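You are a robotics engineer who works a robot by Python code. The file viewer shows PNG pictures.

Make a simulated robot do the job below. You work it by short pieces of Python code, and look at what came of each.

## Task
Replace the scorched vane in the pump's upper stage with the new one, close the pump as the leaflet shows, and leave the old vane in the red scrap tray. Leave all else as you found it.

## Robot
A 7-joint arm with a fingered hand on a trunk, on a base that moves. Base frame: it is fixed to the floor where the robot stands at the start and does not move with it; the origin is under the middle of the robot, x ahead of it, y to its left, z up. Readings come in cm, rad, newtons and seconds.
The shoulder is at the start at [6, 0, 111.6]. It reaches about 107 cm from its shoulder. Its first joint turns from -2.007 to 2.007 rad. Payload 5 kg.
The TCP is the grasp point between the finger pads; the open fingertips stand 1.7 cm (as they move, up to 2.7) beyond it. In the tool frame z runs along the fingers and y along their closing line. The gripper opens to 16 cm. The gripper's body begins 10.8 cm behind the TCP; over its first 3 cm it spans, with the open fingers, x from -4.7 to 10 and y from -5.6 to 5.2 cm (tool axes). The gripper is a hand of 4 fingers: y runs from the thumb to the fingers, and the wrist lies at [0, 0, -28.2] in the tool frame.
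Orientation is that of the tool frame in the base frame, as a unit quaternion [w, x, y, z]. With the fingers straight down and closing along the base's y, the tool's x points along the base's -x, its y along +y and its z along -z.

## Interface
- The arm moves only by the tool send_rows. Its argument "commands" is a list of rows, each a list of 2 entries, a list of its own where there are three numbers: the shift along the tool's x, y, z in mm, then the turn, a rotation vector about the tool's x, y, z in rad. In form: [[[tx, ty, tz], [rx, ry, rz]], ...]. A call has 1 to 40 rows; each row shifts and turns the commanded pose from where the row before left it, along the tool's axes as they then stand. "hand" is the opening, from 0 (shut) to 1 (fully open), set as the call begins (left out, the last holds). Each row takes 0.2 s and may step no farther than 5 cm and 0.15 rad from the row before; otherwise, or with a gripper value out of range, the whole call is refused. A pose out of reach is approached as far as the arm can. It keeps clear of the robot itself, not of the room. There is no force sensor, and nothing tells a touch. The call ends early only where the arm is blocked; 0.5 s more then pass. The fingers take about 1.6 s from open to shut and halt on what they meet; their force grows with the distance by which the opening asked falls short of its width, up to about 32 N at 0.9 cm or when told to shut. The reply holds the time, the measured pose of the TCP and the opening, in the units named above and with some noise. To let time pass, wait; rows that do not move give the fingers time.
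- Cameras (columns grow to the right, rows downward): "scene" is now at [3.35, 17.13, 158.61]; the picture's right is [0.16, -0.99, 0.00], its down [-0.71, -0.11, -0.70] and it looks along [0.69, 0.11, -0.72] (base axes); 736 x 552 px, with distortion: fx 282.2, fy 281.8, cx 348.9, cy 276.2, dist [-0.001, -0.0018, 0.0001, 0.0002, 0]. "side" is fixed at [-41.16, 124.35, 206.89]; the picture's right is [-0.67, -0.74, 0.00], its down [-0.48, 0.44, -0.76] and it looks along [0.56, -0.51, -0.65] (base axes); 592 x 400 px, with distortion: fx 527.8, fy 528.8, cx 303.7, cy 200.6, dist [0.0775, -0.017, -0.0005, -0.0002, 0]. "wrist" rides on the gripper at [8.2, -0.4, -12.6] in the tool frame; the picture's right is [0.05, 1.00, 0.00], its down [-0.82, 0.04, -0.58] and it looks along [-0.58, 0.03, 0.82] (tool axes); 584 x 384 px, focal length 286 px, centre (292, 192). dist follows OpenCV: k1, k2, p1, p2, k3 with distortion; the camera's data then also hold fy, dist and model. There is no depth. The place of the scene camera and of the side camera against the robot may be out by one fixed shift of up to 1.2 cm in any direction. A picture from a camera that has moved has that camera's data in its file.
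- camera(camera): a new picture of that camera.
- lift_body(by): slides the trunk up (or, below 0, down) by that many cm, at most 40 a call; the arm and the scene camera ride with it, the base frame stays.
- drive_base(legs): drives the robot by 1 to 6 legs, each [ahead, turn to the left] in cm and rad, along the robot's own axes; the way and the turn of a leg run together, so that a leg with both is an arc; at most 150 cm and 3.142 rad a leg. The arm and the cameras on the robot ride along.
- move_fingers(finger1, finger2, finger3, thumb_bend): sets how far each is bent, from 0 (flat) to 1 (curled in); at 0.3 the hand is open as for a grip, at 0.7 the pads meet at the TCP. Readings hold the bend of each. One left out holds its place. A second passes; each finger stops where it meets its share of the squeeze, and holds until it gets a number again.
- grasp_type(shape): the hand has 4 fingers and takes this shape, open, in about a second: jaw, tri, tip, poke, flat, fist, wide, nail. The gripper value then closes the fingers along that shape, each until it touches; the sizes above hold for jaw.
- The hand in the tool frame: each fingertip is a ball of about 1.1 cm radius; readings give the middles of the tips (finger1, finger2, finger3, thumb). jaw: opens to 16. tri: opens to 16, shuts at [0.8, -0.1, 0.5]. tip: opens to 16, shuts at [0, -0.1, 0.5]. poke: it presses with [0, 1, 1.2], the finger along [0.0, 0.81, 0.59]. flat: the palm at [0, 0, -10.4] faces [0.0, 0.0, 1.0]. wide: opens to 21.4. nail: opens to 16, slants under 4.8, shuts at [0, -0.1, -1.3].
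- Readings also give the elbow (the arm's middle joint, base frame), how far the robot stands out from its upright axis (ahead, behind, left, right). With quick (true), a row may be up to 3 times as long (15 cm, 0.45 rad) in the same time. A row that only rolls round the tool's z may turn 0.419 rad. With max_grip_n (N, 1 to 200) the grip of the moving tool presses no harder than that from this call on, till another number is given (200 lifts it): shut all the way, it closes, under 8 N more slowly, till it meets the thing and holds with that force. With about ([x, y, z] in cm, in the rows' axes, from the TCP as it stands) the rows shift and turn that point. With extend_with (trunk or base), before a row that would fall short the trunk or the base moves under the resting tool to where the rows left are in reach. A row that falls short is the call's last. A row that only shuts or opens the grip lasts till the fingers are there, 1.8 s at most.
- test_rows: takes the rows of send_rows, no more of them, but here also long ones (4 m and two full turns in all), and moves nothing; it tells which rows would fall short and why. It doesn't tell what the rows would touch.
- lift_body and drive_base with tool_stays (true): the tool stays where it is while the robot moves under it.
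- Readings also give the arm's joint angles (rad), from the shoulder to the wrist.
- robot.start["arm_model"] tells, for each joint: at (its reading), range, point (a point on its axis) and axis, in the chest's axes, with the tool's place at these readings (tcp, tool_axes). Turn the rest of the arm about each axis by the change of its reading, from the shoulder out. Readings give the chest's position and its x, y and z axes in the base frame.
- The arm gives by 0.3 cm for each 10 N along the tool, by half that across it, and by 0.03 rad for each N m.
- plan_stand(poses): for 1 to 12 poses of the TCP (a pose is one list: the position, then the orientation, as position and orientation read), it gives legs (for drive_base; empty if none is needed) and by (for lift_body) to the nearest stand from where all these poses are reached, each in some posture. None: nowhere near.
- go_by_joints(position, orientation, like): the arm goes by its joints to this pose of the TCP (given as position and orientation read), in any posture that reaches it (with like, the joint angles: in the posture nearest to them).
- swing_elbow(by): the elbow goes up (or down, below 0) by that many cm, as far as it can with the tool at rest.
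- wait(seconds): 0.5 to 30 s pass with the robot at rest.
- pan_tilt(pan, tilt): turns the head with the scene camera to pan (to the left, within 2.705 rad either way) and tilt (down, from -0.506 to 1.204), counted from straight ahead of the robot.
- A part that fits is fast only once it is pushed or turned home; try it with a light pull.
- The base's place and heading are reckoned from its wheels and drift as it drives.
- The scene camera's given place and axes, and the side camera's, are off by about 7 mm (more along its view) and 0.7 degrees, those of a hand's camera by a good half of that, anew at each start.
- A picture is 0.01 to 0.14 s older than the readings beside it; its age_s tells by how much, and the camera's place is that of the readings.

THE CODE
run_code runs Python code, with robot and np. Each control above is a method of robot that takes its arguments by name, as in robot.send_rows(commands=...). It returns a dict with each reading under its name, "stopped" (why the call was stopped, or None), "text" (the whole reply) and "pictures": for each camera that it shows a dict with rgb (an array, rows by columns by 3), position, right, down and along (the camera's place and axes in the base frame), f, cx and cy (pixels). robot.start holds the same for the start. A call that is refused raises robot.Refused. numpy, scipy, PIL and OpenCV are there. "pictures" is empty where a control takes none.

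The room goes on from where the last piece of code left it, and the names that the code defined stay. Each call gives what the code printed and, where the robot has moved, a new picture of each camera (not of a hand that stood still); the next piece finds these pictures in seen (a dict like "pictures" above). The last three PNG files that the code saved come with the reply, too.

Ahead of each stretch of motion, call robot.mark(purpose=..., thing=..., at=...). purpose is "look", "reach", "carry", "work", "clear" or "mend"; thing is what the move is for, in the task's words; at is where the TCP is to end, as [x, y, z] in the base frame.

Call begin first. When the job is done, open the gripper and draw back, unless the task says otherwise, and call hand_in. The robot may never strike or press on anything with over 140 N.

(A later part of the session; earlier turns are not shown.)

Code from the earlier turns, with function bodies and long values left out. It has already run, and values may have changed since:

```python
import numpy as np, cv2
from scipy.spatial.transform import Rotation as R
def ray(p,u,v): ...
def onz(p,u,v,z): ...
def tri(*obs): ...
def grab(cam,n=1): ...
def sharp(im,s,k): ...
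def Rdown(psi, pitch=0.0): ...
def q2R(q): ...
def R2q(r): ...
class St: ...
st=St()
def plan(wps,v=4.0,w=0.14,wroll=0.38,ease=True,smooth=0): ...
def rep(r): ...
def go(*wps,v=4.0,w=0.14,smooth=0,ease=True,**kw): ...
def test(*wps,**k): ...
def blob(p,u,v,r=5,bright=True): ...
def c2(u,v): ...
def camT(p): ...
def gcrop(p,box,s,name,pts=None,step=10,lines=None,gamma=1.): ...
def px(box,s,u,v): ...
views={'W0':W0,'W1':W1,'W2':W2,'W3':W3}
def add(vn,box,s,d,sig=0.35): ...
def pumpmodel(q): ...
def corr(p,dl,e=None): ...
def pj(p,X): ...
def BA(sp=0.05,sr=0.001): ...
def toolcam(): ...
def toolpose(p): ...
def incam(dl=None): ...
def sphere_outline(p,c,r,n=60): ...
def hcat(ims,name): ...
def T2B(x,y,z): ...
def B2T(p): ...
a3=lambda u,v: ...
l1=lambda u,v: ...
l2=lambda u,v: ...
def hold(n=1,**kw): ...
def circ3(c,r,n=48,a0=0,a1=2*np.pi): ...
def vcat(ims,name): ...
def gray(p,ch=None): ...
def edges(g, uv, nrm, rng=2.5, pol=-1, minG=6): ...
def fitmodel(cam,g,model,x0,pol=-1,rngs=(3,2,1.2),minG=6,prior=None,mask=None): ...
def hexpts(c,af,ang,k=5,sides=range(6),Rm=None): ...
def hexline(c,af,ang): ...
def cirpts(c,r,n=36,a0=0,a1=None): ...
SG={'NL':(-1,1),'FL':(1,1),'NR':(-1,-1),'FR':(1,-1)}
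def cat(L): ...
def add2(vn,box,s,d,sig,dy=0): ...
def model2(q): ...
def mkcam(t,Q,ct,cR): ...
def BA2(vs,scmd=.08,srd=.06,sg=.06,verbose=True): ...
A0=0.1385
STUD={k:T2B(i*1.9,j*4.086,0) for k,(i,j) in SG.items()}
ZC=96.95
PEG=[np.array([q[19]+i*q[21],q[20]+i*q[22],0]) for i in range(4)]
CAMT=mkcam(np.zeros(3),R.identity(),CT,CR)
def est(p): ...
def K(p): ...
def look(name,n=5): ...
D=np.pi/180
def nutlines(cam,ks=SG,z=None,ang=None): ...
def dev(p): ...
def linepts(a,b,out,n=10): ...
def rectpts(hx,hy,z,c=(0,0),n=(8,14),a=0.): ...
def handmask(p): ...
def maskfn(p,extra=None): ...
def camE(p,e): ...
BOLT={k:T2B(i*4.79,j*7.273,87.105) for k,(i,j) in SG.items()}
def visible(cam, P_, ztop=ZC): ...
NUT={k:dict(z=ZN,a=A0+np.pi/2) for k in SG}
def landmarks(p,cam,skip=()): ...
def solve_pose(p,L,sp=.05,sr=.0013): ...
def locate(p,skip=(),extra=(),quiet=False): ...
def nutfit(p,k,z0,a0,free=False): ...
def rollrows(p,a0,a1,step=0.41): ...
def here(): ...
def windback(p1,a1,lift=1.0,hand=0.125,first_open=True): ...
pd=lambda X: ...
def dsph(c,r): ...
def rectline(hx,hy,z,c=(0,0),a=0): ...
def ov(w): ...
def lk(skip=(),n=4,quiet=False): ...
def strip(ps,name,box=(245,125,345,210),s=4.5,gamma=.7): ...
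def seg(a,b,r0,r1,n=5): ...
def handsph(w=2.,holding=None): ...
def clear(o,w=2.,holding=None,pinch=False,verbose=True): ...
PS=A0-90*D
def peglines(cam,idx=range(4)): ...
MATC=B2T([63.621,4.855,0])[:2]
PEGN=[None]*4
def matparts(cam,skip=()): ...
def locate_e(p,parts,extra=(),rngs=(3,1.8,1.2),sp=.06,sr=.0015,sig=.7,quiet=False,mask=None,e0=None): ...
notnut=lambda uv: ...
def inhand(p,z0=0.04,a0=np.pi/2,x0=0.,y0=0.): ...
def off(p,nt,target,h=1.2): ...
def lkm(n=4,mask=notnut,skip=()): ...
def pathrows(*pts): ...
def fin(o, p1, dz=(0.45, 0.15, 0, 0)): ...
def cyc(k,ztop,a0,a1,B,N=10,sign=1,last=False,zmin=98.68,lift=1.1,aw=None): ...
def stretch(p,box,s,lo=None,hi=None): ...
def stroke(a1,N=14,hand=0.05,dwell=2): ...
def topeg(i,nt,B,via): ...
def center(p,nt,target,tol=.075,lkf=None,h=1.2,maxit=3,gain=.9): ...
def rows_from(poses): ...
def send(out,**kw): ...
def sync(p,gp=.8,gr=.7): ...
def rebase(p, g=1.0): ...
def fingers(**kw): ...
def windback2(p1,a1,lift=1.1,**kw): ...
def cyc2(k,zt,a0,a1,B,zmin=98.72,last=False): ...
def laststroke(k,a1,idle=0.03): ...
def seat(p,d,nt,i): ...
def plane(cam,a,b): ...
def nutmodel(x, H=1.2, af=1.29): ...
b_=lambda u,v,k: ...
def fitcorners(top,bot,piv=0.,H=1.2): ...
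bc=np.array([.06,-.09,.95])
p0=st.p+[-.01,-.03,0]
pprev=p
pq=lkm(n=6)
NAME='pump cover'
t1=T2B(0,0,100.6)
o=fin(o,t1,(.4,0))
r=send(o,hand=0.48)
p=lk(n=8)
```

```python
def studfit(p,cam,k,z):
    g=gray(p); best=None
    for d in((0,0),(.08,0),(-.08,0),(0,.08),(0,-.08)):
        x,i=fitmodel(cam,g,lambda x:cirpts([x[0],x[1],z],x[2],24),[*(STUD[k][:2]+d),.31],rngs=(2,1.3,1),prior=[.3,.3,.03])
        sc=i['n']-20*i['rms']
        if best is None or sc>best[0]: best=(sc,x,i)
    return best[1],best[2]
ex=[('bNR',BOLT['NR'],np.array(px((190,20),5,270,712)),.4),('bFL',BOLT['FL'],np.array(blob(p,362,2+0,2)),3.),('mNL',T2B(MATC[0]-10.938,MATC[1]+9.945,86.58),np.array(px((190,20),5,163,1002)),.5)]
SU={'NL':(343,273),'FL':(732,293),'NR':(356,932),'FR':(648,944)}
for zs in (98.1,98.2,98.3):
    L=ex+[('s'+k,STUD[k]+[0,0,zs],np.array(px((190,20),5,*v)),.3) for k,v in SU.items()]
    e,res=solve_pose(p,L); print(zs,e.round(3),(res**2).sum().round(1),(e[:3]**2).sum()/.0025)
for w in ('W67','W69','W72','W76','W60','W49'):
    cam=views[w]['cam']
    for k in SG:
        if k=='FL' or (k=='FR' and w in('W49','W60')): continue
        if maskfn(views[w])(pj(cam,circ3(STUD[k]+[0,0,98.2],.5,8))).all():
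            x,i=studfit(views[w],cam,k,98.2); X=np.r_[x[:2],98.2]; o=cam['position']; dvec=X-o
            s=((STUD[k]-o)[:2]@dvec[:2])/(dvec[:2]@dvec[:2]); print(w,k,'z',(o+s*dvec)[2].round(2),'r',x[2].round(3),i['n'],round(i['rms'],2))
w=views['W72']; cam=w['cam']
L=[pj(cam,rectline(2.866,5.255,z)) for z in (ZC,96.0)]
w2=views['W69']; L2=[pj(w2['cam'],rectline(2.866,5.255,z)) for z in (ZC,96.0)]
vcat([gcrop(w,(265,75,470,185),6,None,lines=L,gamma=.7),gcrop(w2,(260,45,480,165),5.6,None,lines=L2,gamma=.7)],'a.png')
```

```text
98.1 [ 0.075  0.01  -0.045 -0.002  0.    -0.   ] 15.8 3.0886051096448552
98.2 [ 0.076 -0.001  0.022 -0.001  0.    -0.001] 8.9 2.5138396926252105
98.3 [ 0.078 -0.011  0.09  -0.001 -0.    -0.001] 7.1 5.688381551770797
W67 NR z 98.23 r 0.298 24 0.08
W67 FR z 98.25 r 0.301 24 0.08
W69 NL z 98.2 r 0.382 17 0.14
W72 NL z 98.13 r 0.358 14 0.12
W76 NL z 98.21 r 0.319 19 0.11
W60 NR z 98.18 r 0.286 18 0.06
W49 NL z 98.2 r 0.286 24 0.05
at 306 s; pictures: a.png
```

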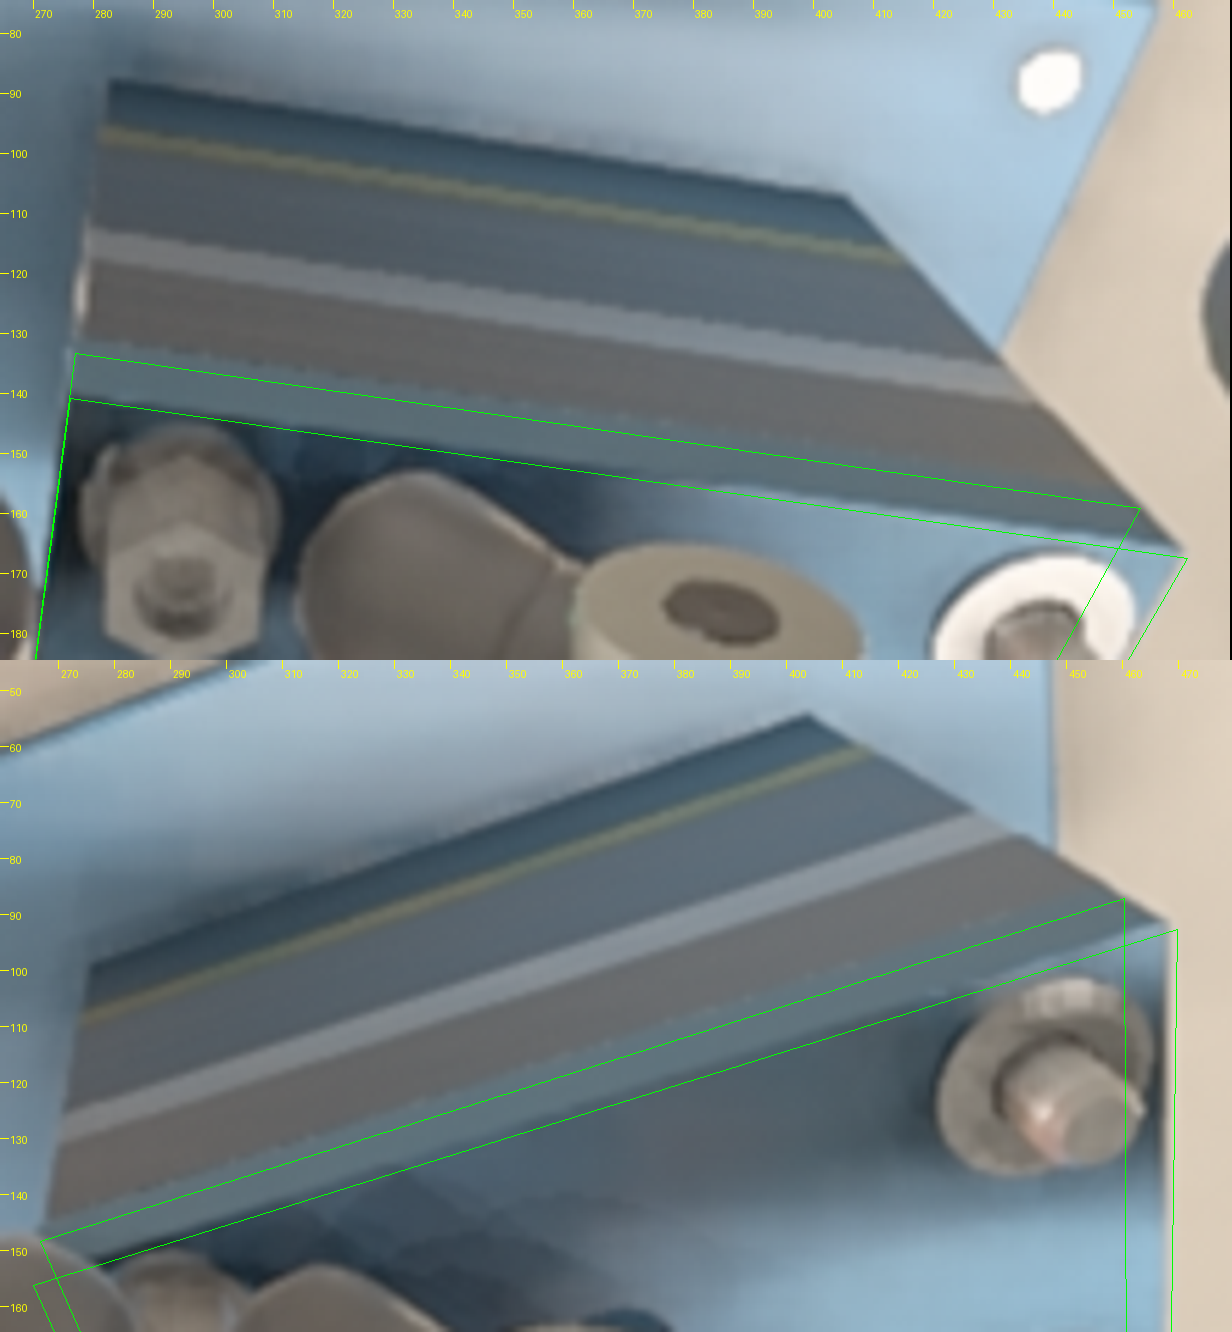

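```python
ZS=98.21
_hm=handmask
def handmask(p):
    m=_hm(p); ft=np.array(p['rd']['fingertips'])
    for k in (0,2):
        f=pj(CAMT,ft[k])[0]; r_=1.25*286/((ft[k]-CAMT['position'])@CAMT['along'])
        cv2.circle(m,(int(f[0]),int(f[1])),int(r_+3),1,-1); cv2.fillPoly(m,[np.int32([[f[0],f[1]-r_],[f[0]+200,f[1]+20],[f[0]+200,384],[f[0]+60,384],[f[0]-r_*.5,f[1]+r_]])],1)
    return m
_lm=landmarks
def landmarks(p,cam,skip=()):
    L=_lm(p,cam,skip); mf=maskfn(p)
    for k in SG:
        if NUT[k] is not None or k in skip or 's'+k in skip: continue
        X=STUD[k]+[0,0,ZS]
        if not mf(pj(cam,circ3(X,.45,8))).all(): continue
        x,i=studfit(p,cam,k,ZS)
        if i['n']>=15 and i['rms']<.2 and abs(x[2]-.3)<.035: L.append(('s'+k,X,pj(cam,[x[0],x[1],ZS])[0],.3))
    return L
cam=locate(p,extra=ex[:1])
def coverfit(p,cam,z=ZC,c0=(0,0),a0=0.):
    g=gray(p,[-1,0,1])
    x,i=fitmodel(cam,gray(p),lambda x:rectpts(2.866,5.255,z,x[:2],a=x[2],n=(14,24)),[*c0,a0],pol=0,rngs=(2,1.3,1),prior=[.3,.3,.05],mask=maskfn(p),minG=3); return x,i
def washerfit(p,cam,c,z):
    g=p['f32'][...,0]
    x,i=fitmodel(cam,g,lambda x:cirpts([x[0],x[1],z],x[2],36),[c[0],c[1],.9],rngs=(3,1.5,1),prior=[.3,.3,.03],mask=maskfn(p)); return np.r_[x[:2],z],x[2],i
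x,i=coverfit(p,cam); print('cover',x.round(3),i['n'],i['rms']); COV0=x; L=[pj(cam,rectline(2.866,5.255,ZC,x[:2],x[2]))]
for k in SG:
    c,r_,i=washerfit(p,cam,STUD[k],ZC+.18); print(k,(B2T(c)-B2T(STUD[k]))[:2],r_.round(3),i['n'],round(i['rms'],2)); L.append(pj(cam,circ3(c,r_)))
gcrop(p,(225,30,375,225),6,'a.png',lines=L,pts=[l[2] for l in p['L']])
```

```text
loc ['sNL', 'sFL', 'sNR', 'sFR', 'bNR'] shift [0.063 0.027 0.03 ] res 1.1 tool [  0.05  -0.15 100.61] dev [ 0.069 -0.145  0.012]
cover [0.067 0.013 0.005] 62 0.2370768241057238
NL [ 0.02 -0.04] 0.917 36 0.06
FL [0.02 0.01] 0.915 36 0.08
NR [ 0.03 -0.05] 0.927 33 0.07
FR [ 0.05 -0.04] 0.925 32 0.1
at 306 s; pictures: a.png
```

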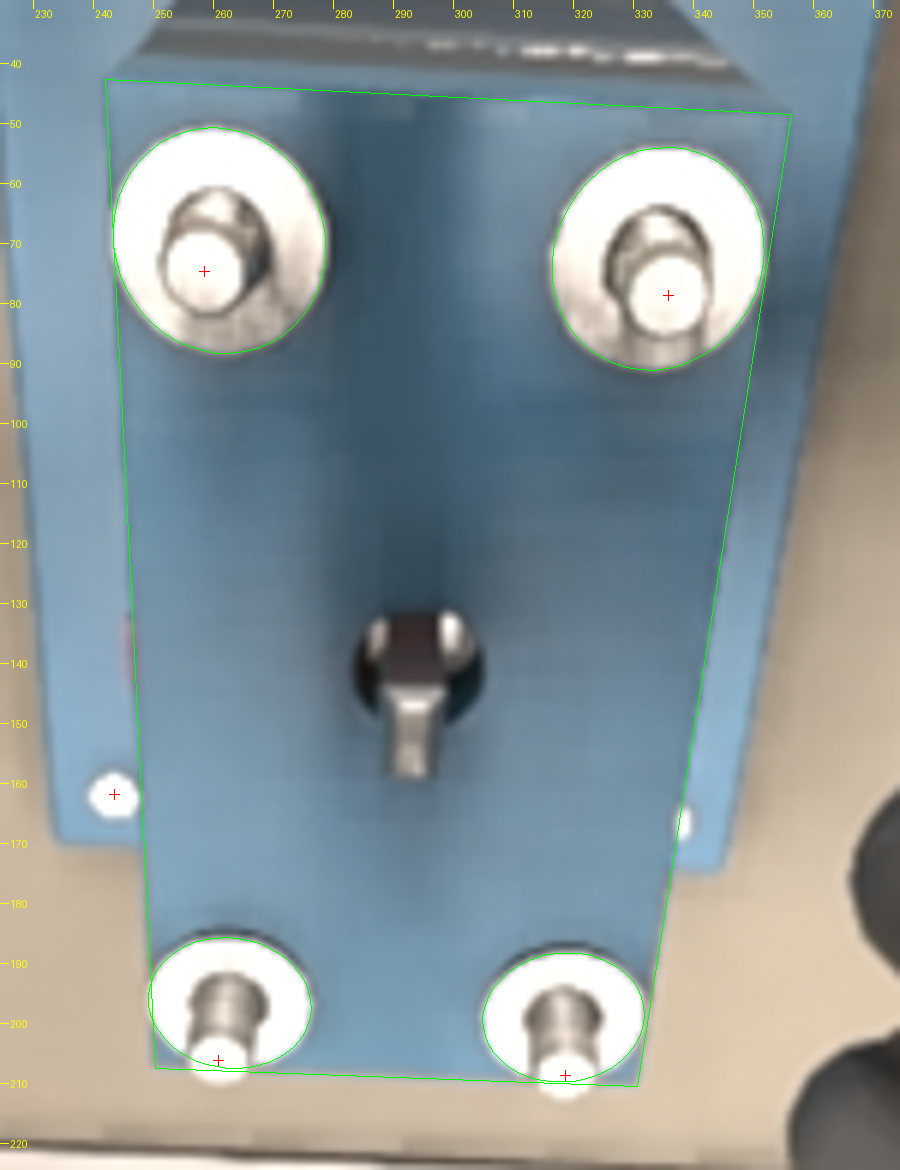

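```python
sync(p,.7)
p1=T2B(0.03,0,97.05)
r=send(np.array([np.r_[p1+[0,0,k],PS,0] for k in (2.6,1.4,.5,.12,0)]),hand=0.45)
pa=lk()
r=hold(3,hand=0,max_grip_n=14); print(r['fingertips'])
pb=lk(); x,i=coverfit(pb,pb['cam']); print('cover',x.round(3),i['n'],i['rms'])
gcrop(pb,(170,20,430,280),4.6,'a.png',gamma=.8)
```

```text
t 307.3 pos [57.22, 30.06, 97.03] err [ 0.14 -0.08 -0.02] rot [-0.     0.006 -0.003] w 7.18 stop None
W87 tool [ 0.13 -0.09 97.03] dev [ 0.116 -0.079 -0.02 ] [ 0.8  4.2 -2.2]
  loc ['sNL', 'sFL', 'sNR', 'sFR'] shift [0.01  0.003 0.075] res 0.7 tool [ 0.14 -0.09 97.1 ] dev [ 0.126 -0.075  0.055]
t 308.8 pos [57.2, 30.07, 97.01] err [ 0.12 -0.07 -0.04] rot [-0.     0.003 -0.003] w 5.27 stop None
[[2.97, 3.67, 0.64], [-0.05, 3.72, 0.56], [-2.98, 3.7, 0.7], [0.03, -3.87, 0.41]]
W88 tool [ 0.12 -0.09 97.01] dev [ 0.099 -0.073 -0.038] [ 0.9  2.7 -2.2]
  loc ['sNL', 'sNR'] shift [ 0.01  -0.006  0.06 ] res 0.8 tool [ 0.13 -0.09 97.07] dev [ 0.109 -0.079  0.021]
cover [0.045 0.025 0.002] 45 0.1088897468764054
at 309 s; pictures: scene, wrist, side, a.png
```

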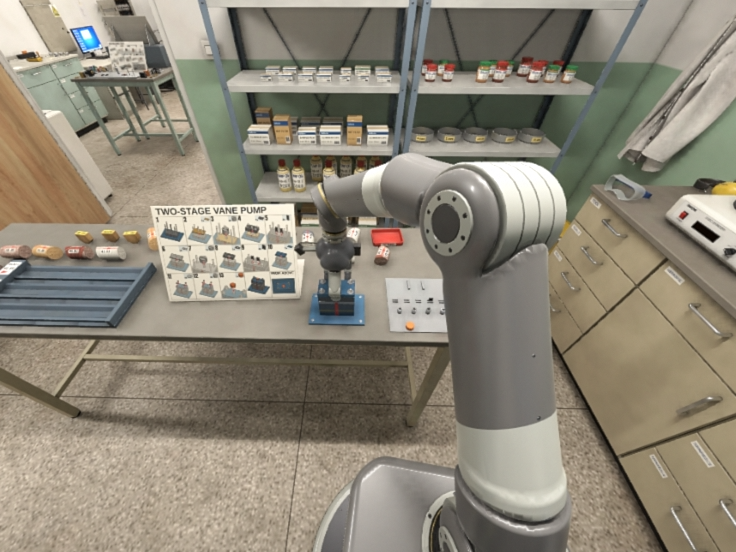

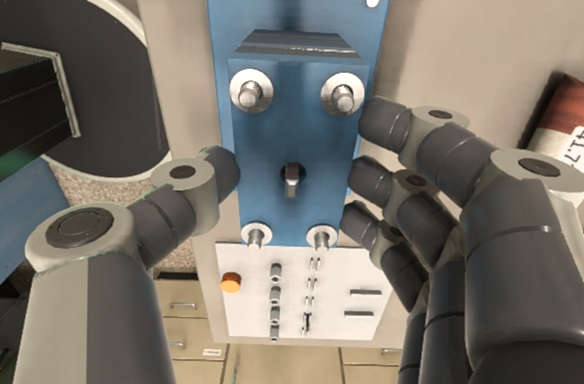

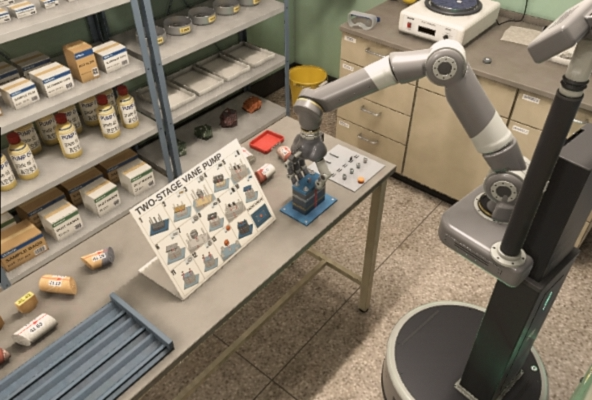

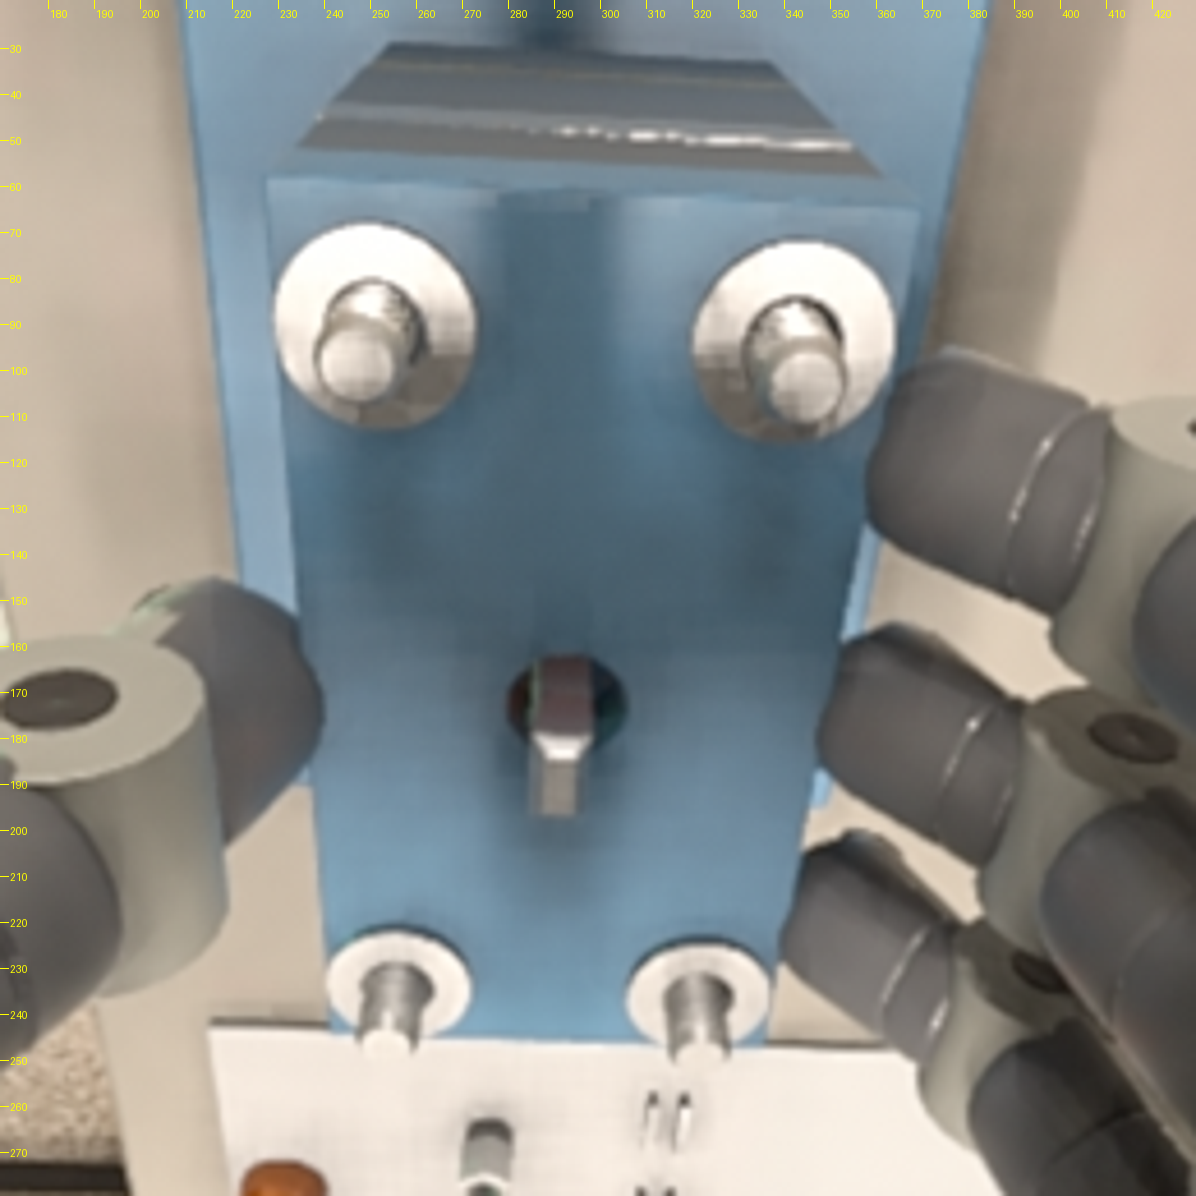

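```python
def coverintool(p,x0,cam=None):
    # cover's top face in the tool frame: centre xyz and rotvec; long axis along tool x
    def mdl(x):
        Rm=R.from_rotvec(x[3:6]); L=[]
        for s in(-1,1):
            L.append(linepts([-5.255,s*2.866,0],[5.255,s*2.866,0],[0,s,0],26)); L.append(linepts([s*5.255,-2.866,0],[s*5.255,2.866,0],[s,0,0],16))
        return tuple(Rm.apply(a)+x[:3] for a in cat(L))
    g=gray(p)
    x,i=fitmodel(CAMT,g,mdl,x0,pol=0,rngs=(2,1.3,1),prior=[.15,.15,.1,.03,.03,.02],mask=maskfn(p),minG=3); return x,i
def cover_line(x): return R.from_rotvec(x[3:6]).apply(np.array([[-5.255,-2.866,0],[5.255,-2.866,0],[5.255,2.866,0],[-5.255,2.866,0],[-5.255,-2.866,0]]))+x[:3]
def washers_in_tool(p,xc):
    g=p['f32'][...,0]; Rm=R.from_rotvec(xc[3:6]); out={}
    for k,(i,j) in SG.items():
        c0=np.array([j*4.086,i*1.9,-.18])
        x,inf=fitmodel(CAMT,g,lambda x:tuple(Rm.apply(a)+xc[:3] for a in cirpts(c0+[x[0],x[1],0],.92,36)),[0,0],rngs=(3,1.5,1),prior=[.3,.3],mask=maskfn(p))
        out[k]=(x[::-1].round(3).tolist(),inf['n'])
    return out
ct0=np.r_[pb['Q'].inv().apply(T2B(x[0],x[1],ZC)-pb['t']),(pb['Q'].inv()*Rdown(PS+x[2])).as_rotvec()]; print(ct0.round(3))
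ct1,i=coverintool(pb,ct0); print(ct1.round(3),i['n'],i['rms'],washers_in_tool(pb,ct1))
robot.mark(purpose='carry',thing=NAME,at=list(T2B(10.55,-26.03,88.7)))
p0=st.p.copy()
r=send(pathrows(*[p0+[0,0,k] for k in (.2,.5,.8)]))
p=lk(); ct2,i=coverintool(p,ct1); print(ct2.round(3),i['n'],i['rms'],washers_in_tool(p,ct2))
gcrop(p,(170,20,430,280),4.6,'a.png',gamma=.8,lines=[pj(CAMT,cover_line(ct2))])
D1=grab('side',4); gcrop(D1,(280,150,345,225),10,'b.png')
```

```text
[ 0.118 -0.082  0.122 -0.003 -0.001 -0.004]
[ 0.127 -0.073  0.096  0.009  0.003 -0.003] 50 0.1197891036971744 {'NL': ([-0.026, -0.055], 36), 'FL': ([-0.022, -0.024], 28), 'NR': ([-0.018, -0.081], 30), 'FR': ([0.012, -0.111], 27)}
t 309.8 pos [57.25, 30.07, 97.87] err [ 0.17 -0.07  0.02] rot [-0.     0.006 -0.003] w 5.27 stop None
W89 tool [ 0.15 -0.11 97.9 ] dev [ 0.137 -0.091  0.055] [-0.3  3.7 -2.2]
  loc ['sNL', 'sFL', 'sNR', 'sFR'] shift [-0.025  0.059  0.014] res 0.7 tool [ 0.14 -0.05 97.92] dev [ 0.112 -0.033  0.069]
[ 0.128 -0.069  0.1    0.003  0.005 -0.001] 48 0.12090923517546633 {'NL': ([-0.02, -0.074], 35), 'FL': ([-0.007, -0.063], 28), 'NR': ([-0.016, -0.131], 32), 'FR': ([-0.009, -0.111], 34)}
at 310 s; pictures: scene, wrist, side, a.png, b.png
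```

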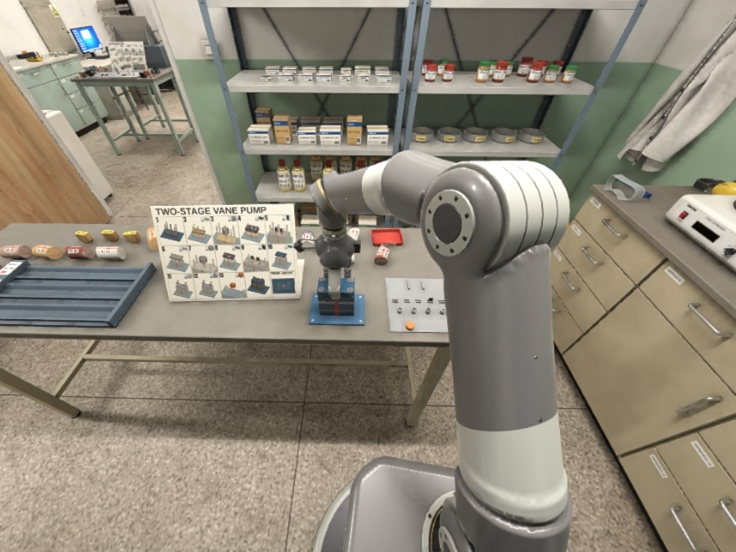

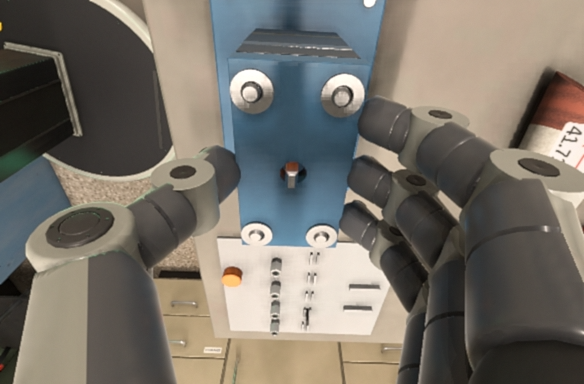

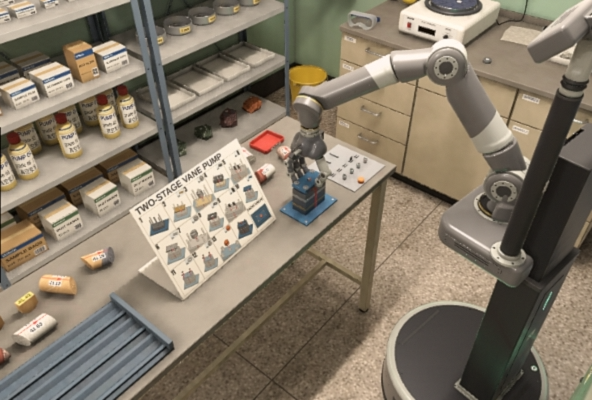

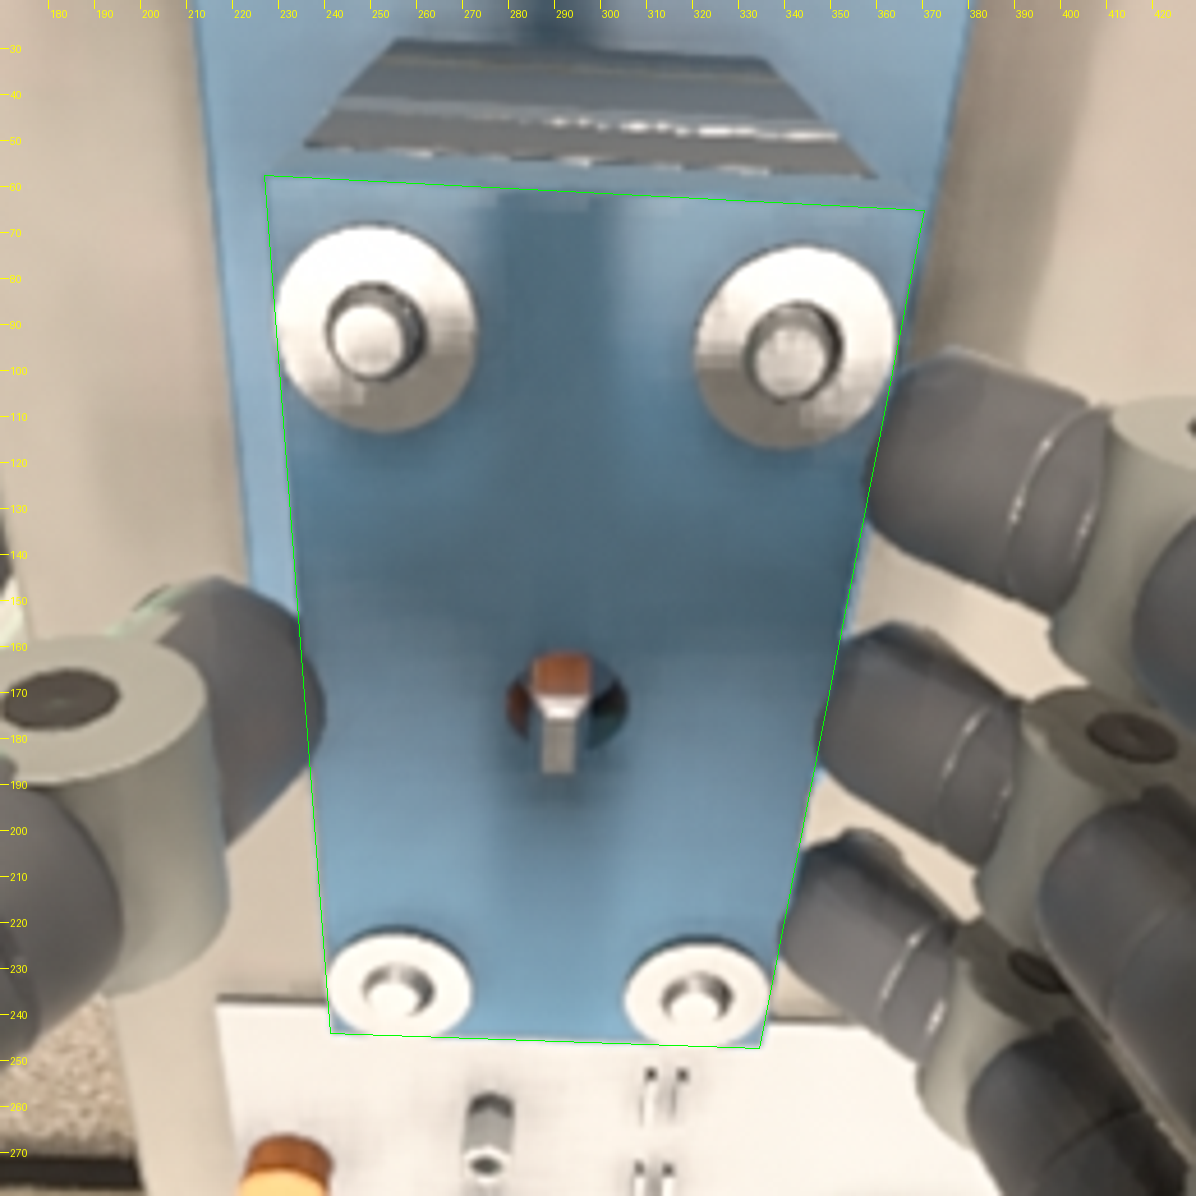

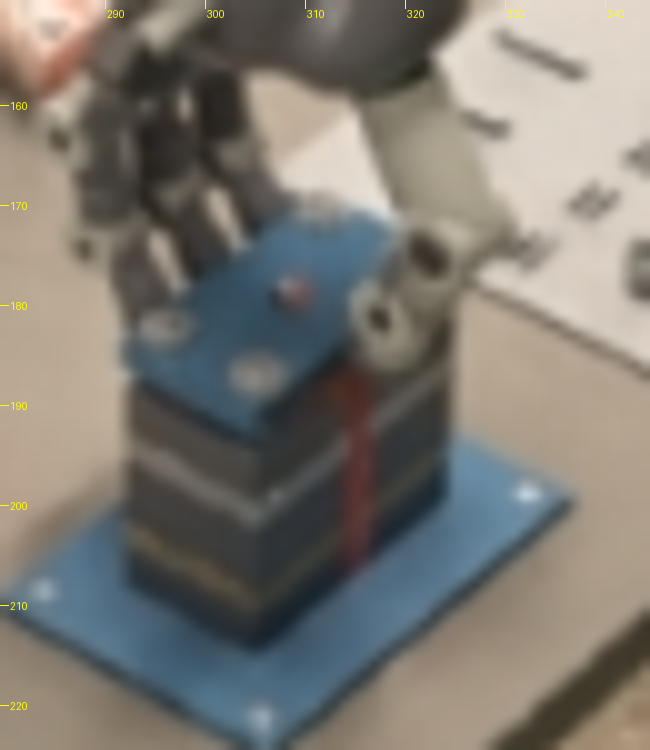

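```python
r=go((p0+[0,0,3.6],PS),v=0.6)
p=lk(); ct3,i=coverintool(p,ct2); print(ct3.round(3),i['n'],i['rms'],washers_in_tool(p,ct3))
gcrop(p,(170,20,430,280),4.6,'a.png',gamma=.8)
hcat([gcrop(views['W65'],(440,60,584,195),5,None),gcrop(views['W85'],(440,60,584,195),5,None)],'b.png')
```

```text
t 311.5 pos [57.05, 30.24, 100.71] err [-0.03  0.1   0.06] rot [-0.     0.003 -0.003] w 5.27 stop None
W90 tool [  0.01   0.07 100.7 ] dev [-0.03   0.07   0.052] [ 0.7  2.3 -1.9]
  loc ['sFL'] shift [0.119 0.054 0.009] res 0.8 tool [  0.14   0.11 100.71] dev [0.09  0.124 0.061]
[ 0.137 -0.058  0.088 -0.012  0.007 -0.004] 47 0.12746024037512527 {'NL': ([-0.012, -0.089], 36), 'FL': ([0.001, -0.08], 27), 'NR': ([-0.025, -0.17], 32), 'FR': ([-0.03, -0.105], 30)}
at 312 s; pictures: scene, wrist, side, a.png, b.png
```

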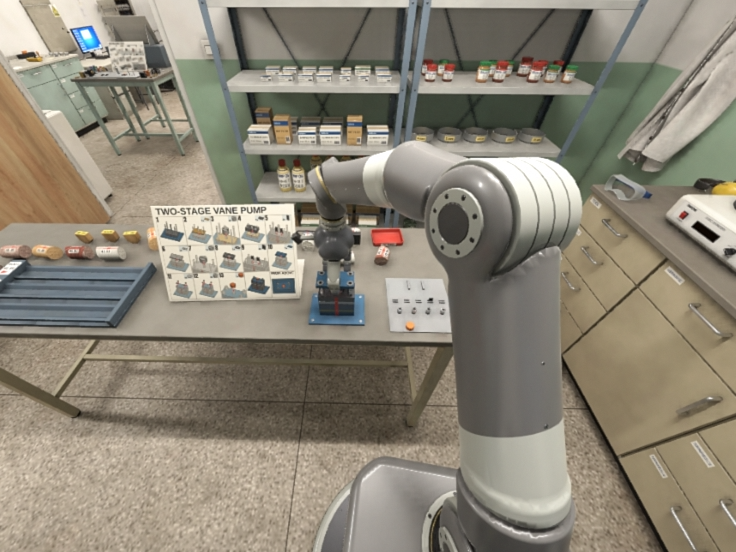

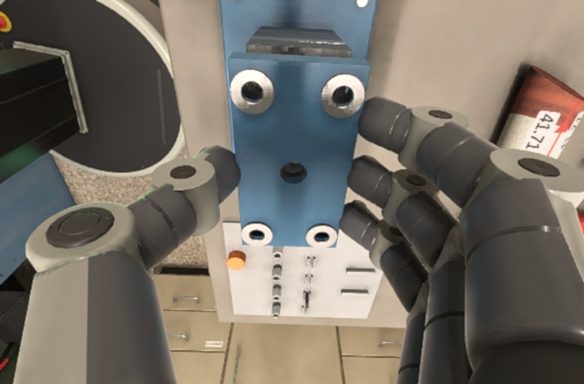

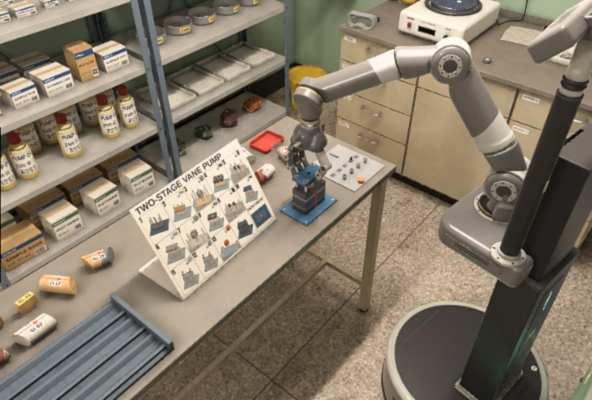

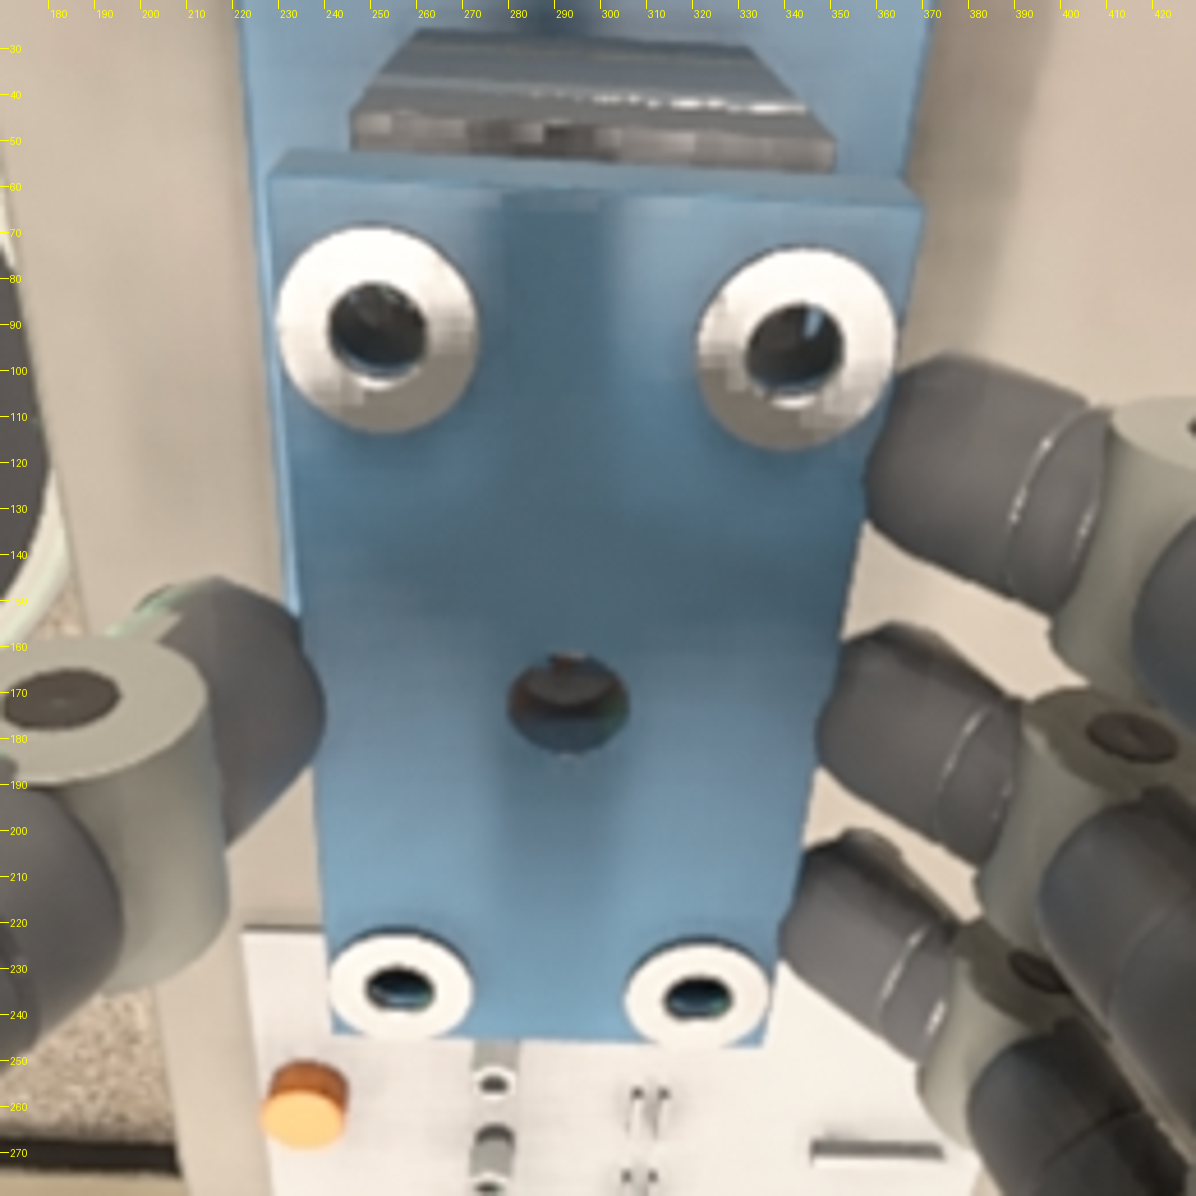

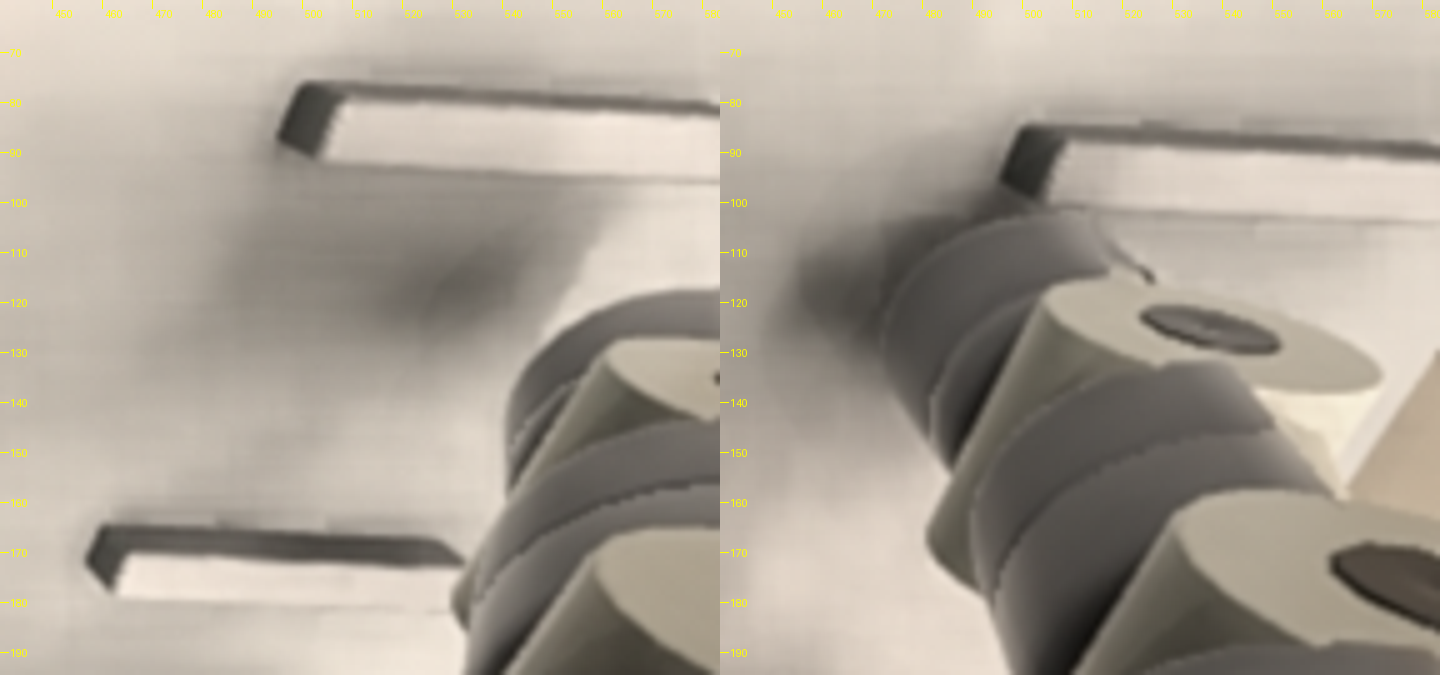

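```python
c65=views['W65']['cam']; c85=views['W85']['cam']
q=lambda u,v:px((440,60),5,u,v)
for nm,a,b in [('base',(103,524),(302,124)),('top',(130,553),(348,140))]:
    x,e=tri((c65,*q(*a)),(c85,*q(*b))); print(nm,B2T(x),e)
for cam,base,top in [(c65,(103,524),(130,553)),(c65,(303,81),(347,99)),(c85,(302,124),(348,140))]:
    X=onz(cam,*q(*base),86.62); o,d_r=ray(cam,*q(*top)); s=((X-o)[:2]@d_r[:2])/(d_r[:2]@d_r[:2]); print(B2T(X),(o+s*d_r)[2].round(2))
```

```text
base [  8.45 -27.99  86.88] [0.01, 0.01]
top [  8.38 -27.93  87.62] [0.02, 0.02]
[  8.62 -28.12  86.62] 87.26
[  8.62 -23.29  86.62] 87.29
[  8.64 -28.05  86.62] 87.28
at 312 s; pictures: none, as the robot has not moved
```

```python
print(B2T(st.p),(st.psi-A0)/D,st.pitch, {k:v for k,v in st.last.items() if k not in('pictures','text')})
pw=grab('wrist',4); ps=grab('scene',4); pd=grab('side',4)
gcrop(pw,(0,0,584,384),2,'a.png',step=50)
gcrop(ps,(200,150,520,400),4,'b.png',step=20)
```

```text
[  0.03  -0.   100.65] -90.0 0.0 {'stopped': None, 't': 311.5, 'position': [57.05, 30.24, 100.71], 'orientation': [-0.001, 0.657, 0.753, -0.001], 'gripper_width': 5.27, 'shape': 'jaw', 'bend': [0.57, 0.57, 0.57, 0.57], 'fingertips': [[2.97, 3.67, 0.64], [0.06, 3.67, 0.64], [-2.98, 3.7, 0.7], [0.03, -3.87, 0.41]], 'joint angles': [-0.307, 0.536, 0.316, 1.524, -0.543, 1.311, 0.155], 'elbow': [27.55, 8.14, 142.84], "joints allow a turn about the tool's z of": [4.538, -3.491], 'trunk travel left (down, up)': [-72.5, 26.5], 'robot x, y, heading': [-0.03, 0.14, 0.001], 'stands out': [65.7, 30.2, 40.9, 34.5], 'chest position': [0.04, 0.01, 111.49], 'chest axes': [[1.0, 0.0001, -0.0001], [-0.0001, 1.0, -0.0002], [0.0001, 0.0002, 1.0]], 'head pan, tilt': [0.155, 0.801]}
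at 312 s; pictures: a.png, b.png
```

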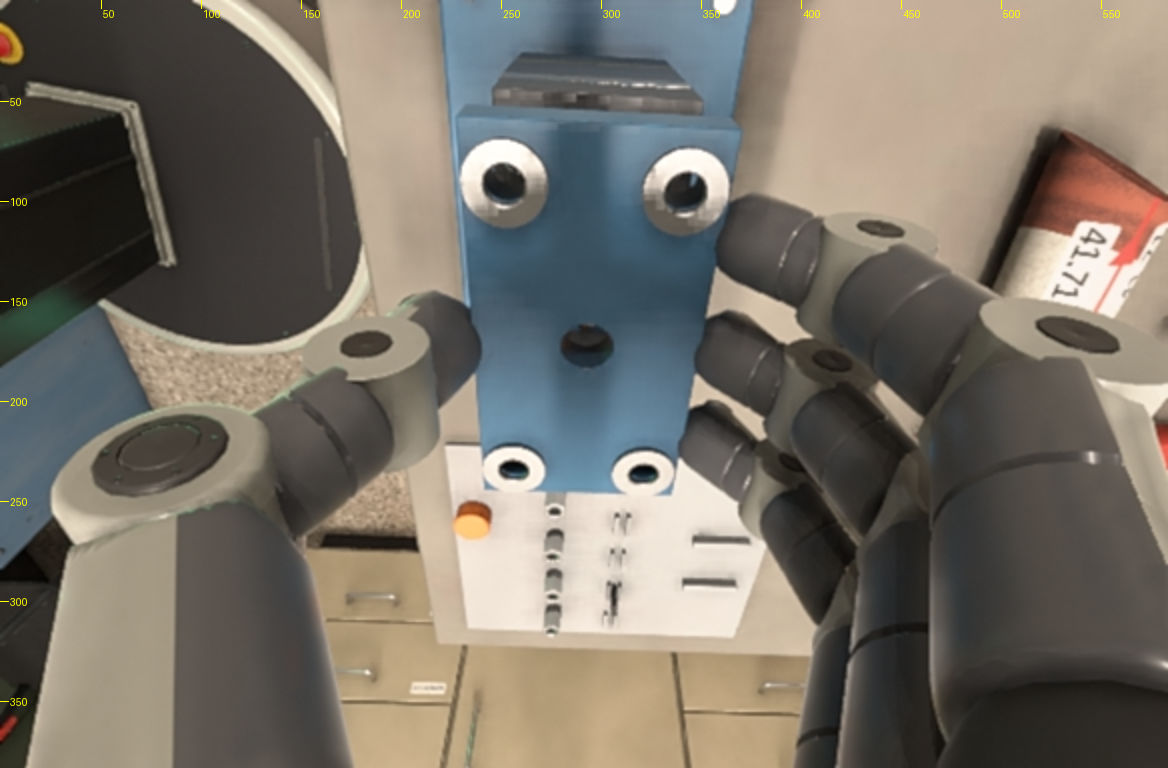

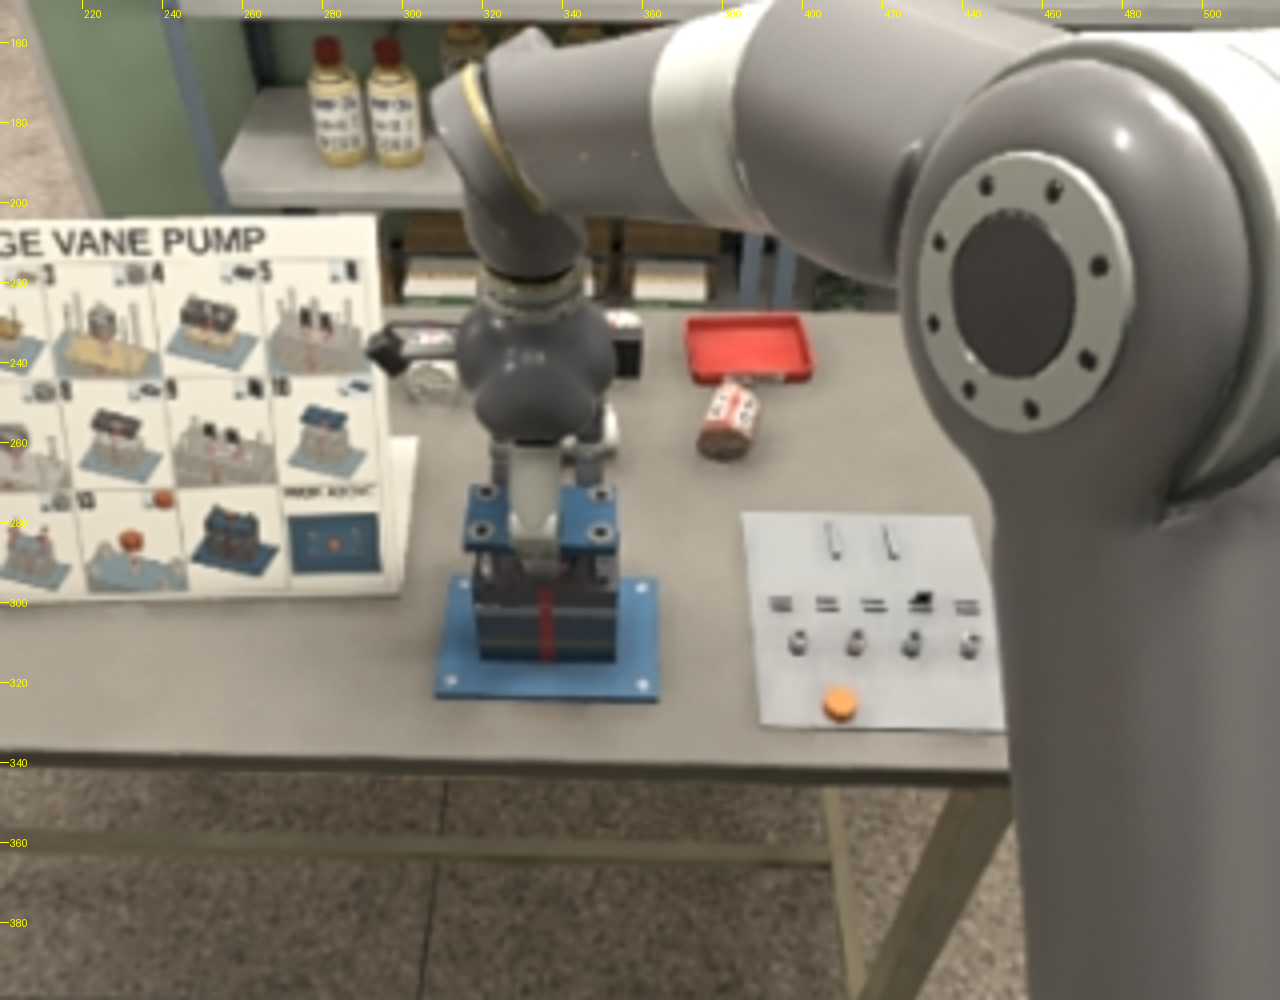

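```python
robot.mark(purpose='carry',thing='pump cover',at=list(T2B(10.5,-26.0,88.65)))
o=plan([(T2B(0.3,-0.8,102.2),PS),(T2B(6.,-15.,102.2),PS),(T2B(10.5,-26.,96.),PS),(T2B(10.5,-26.,90.3),PS)],v=3.0,smooth=2.0)
print([tuple(B2T(a[:3])) for a in o])
send(o)
p=lkm()
gcrop(p,(0,0,584,384),2,'a.png',step=50)
ps=grab('scene',6); gcrop(ps,(290,240,470,350),7,'b.png',step=20)
```

```text
[(np.float64(0.26), np.float64(-0.66), np.float64(101.71)), (np.float64(1.1), np.float64(-2.79), np.float64(102.2)), (np.float64(2.15), np.float64(-5.42), np.float64(102.2)), (np.float64(3.21), np.float64(-8.04), np.float64(102.2)), (np.float64(4.26), np.float64(-10.67), np.float64(102.2)), (np.float64(5.32), np.float64(-13.29), np.float64(102.2)), (np.float64(6.35), np.float64(-15.85), np.float64(101.71)), (np.float64(7.3), np.float64(-18.18), np.float64(100.41)), (np.float64(8.25), np.float64(-20.5), np.float64(99.1)), (np.float64(9.2), np.float64(-22.82), np.float64(97.79)), (np.float64(10.15), np.float64(-25.14), np.float64(96.47)), (np.float64(10.5), np.float64(-26.0), np.float64(93.98)), (np.float64(10.5), np.float64(-26.0), np.float64(91.57)), (np.float64(10.5), np.float64(-26.0), np.float64(90.3))]
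t 314.7 pos [71.38, 5.51, 90.3] err [ 0.34 -0.32  0.  ] rot [ 0.003 -0.003 -0.001] w 5.24 stop None
W91 tool [ 10.76 -26.3   90.29] dev [ 0.294 -0.259 -0.01 ] [ 2.5 -2.1 -1.9]
  loc_e n 43 / 68 med 0.14 shift [ 0.013  0.019 -0.029] [-0.1  0.1 -0.1] tool [ 10.77 -26.28  90.26] dev [ 0.307 -0.24  -0.039]
at 315 s; pictures: scene, wrist, side, a.png, b.png
```

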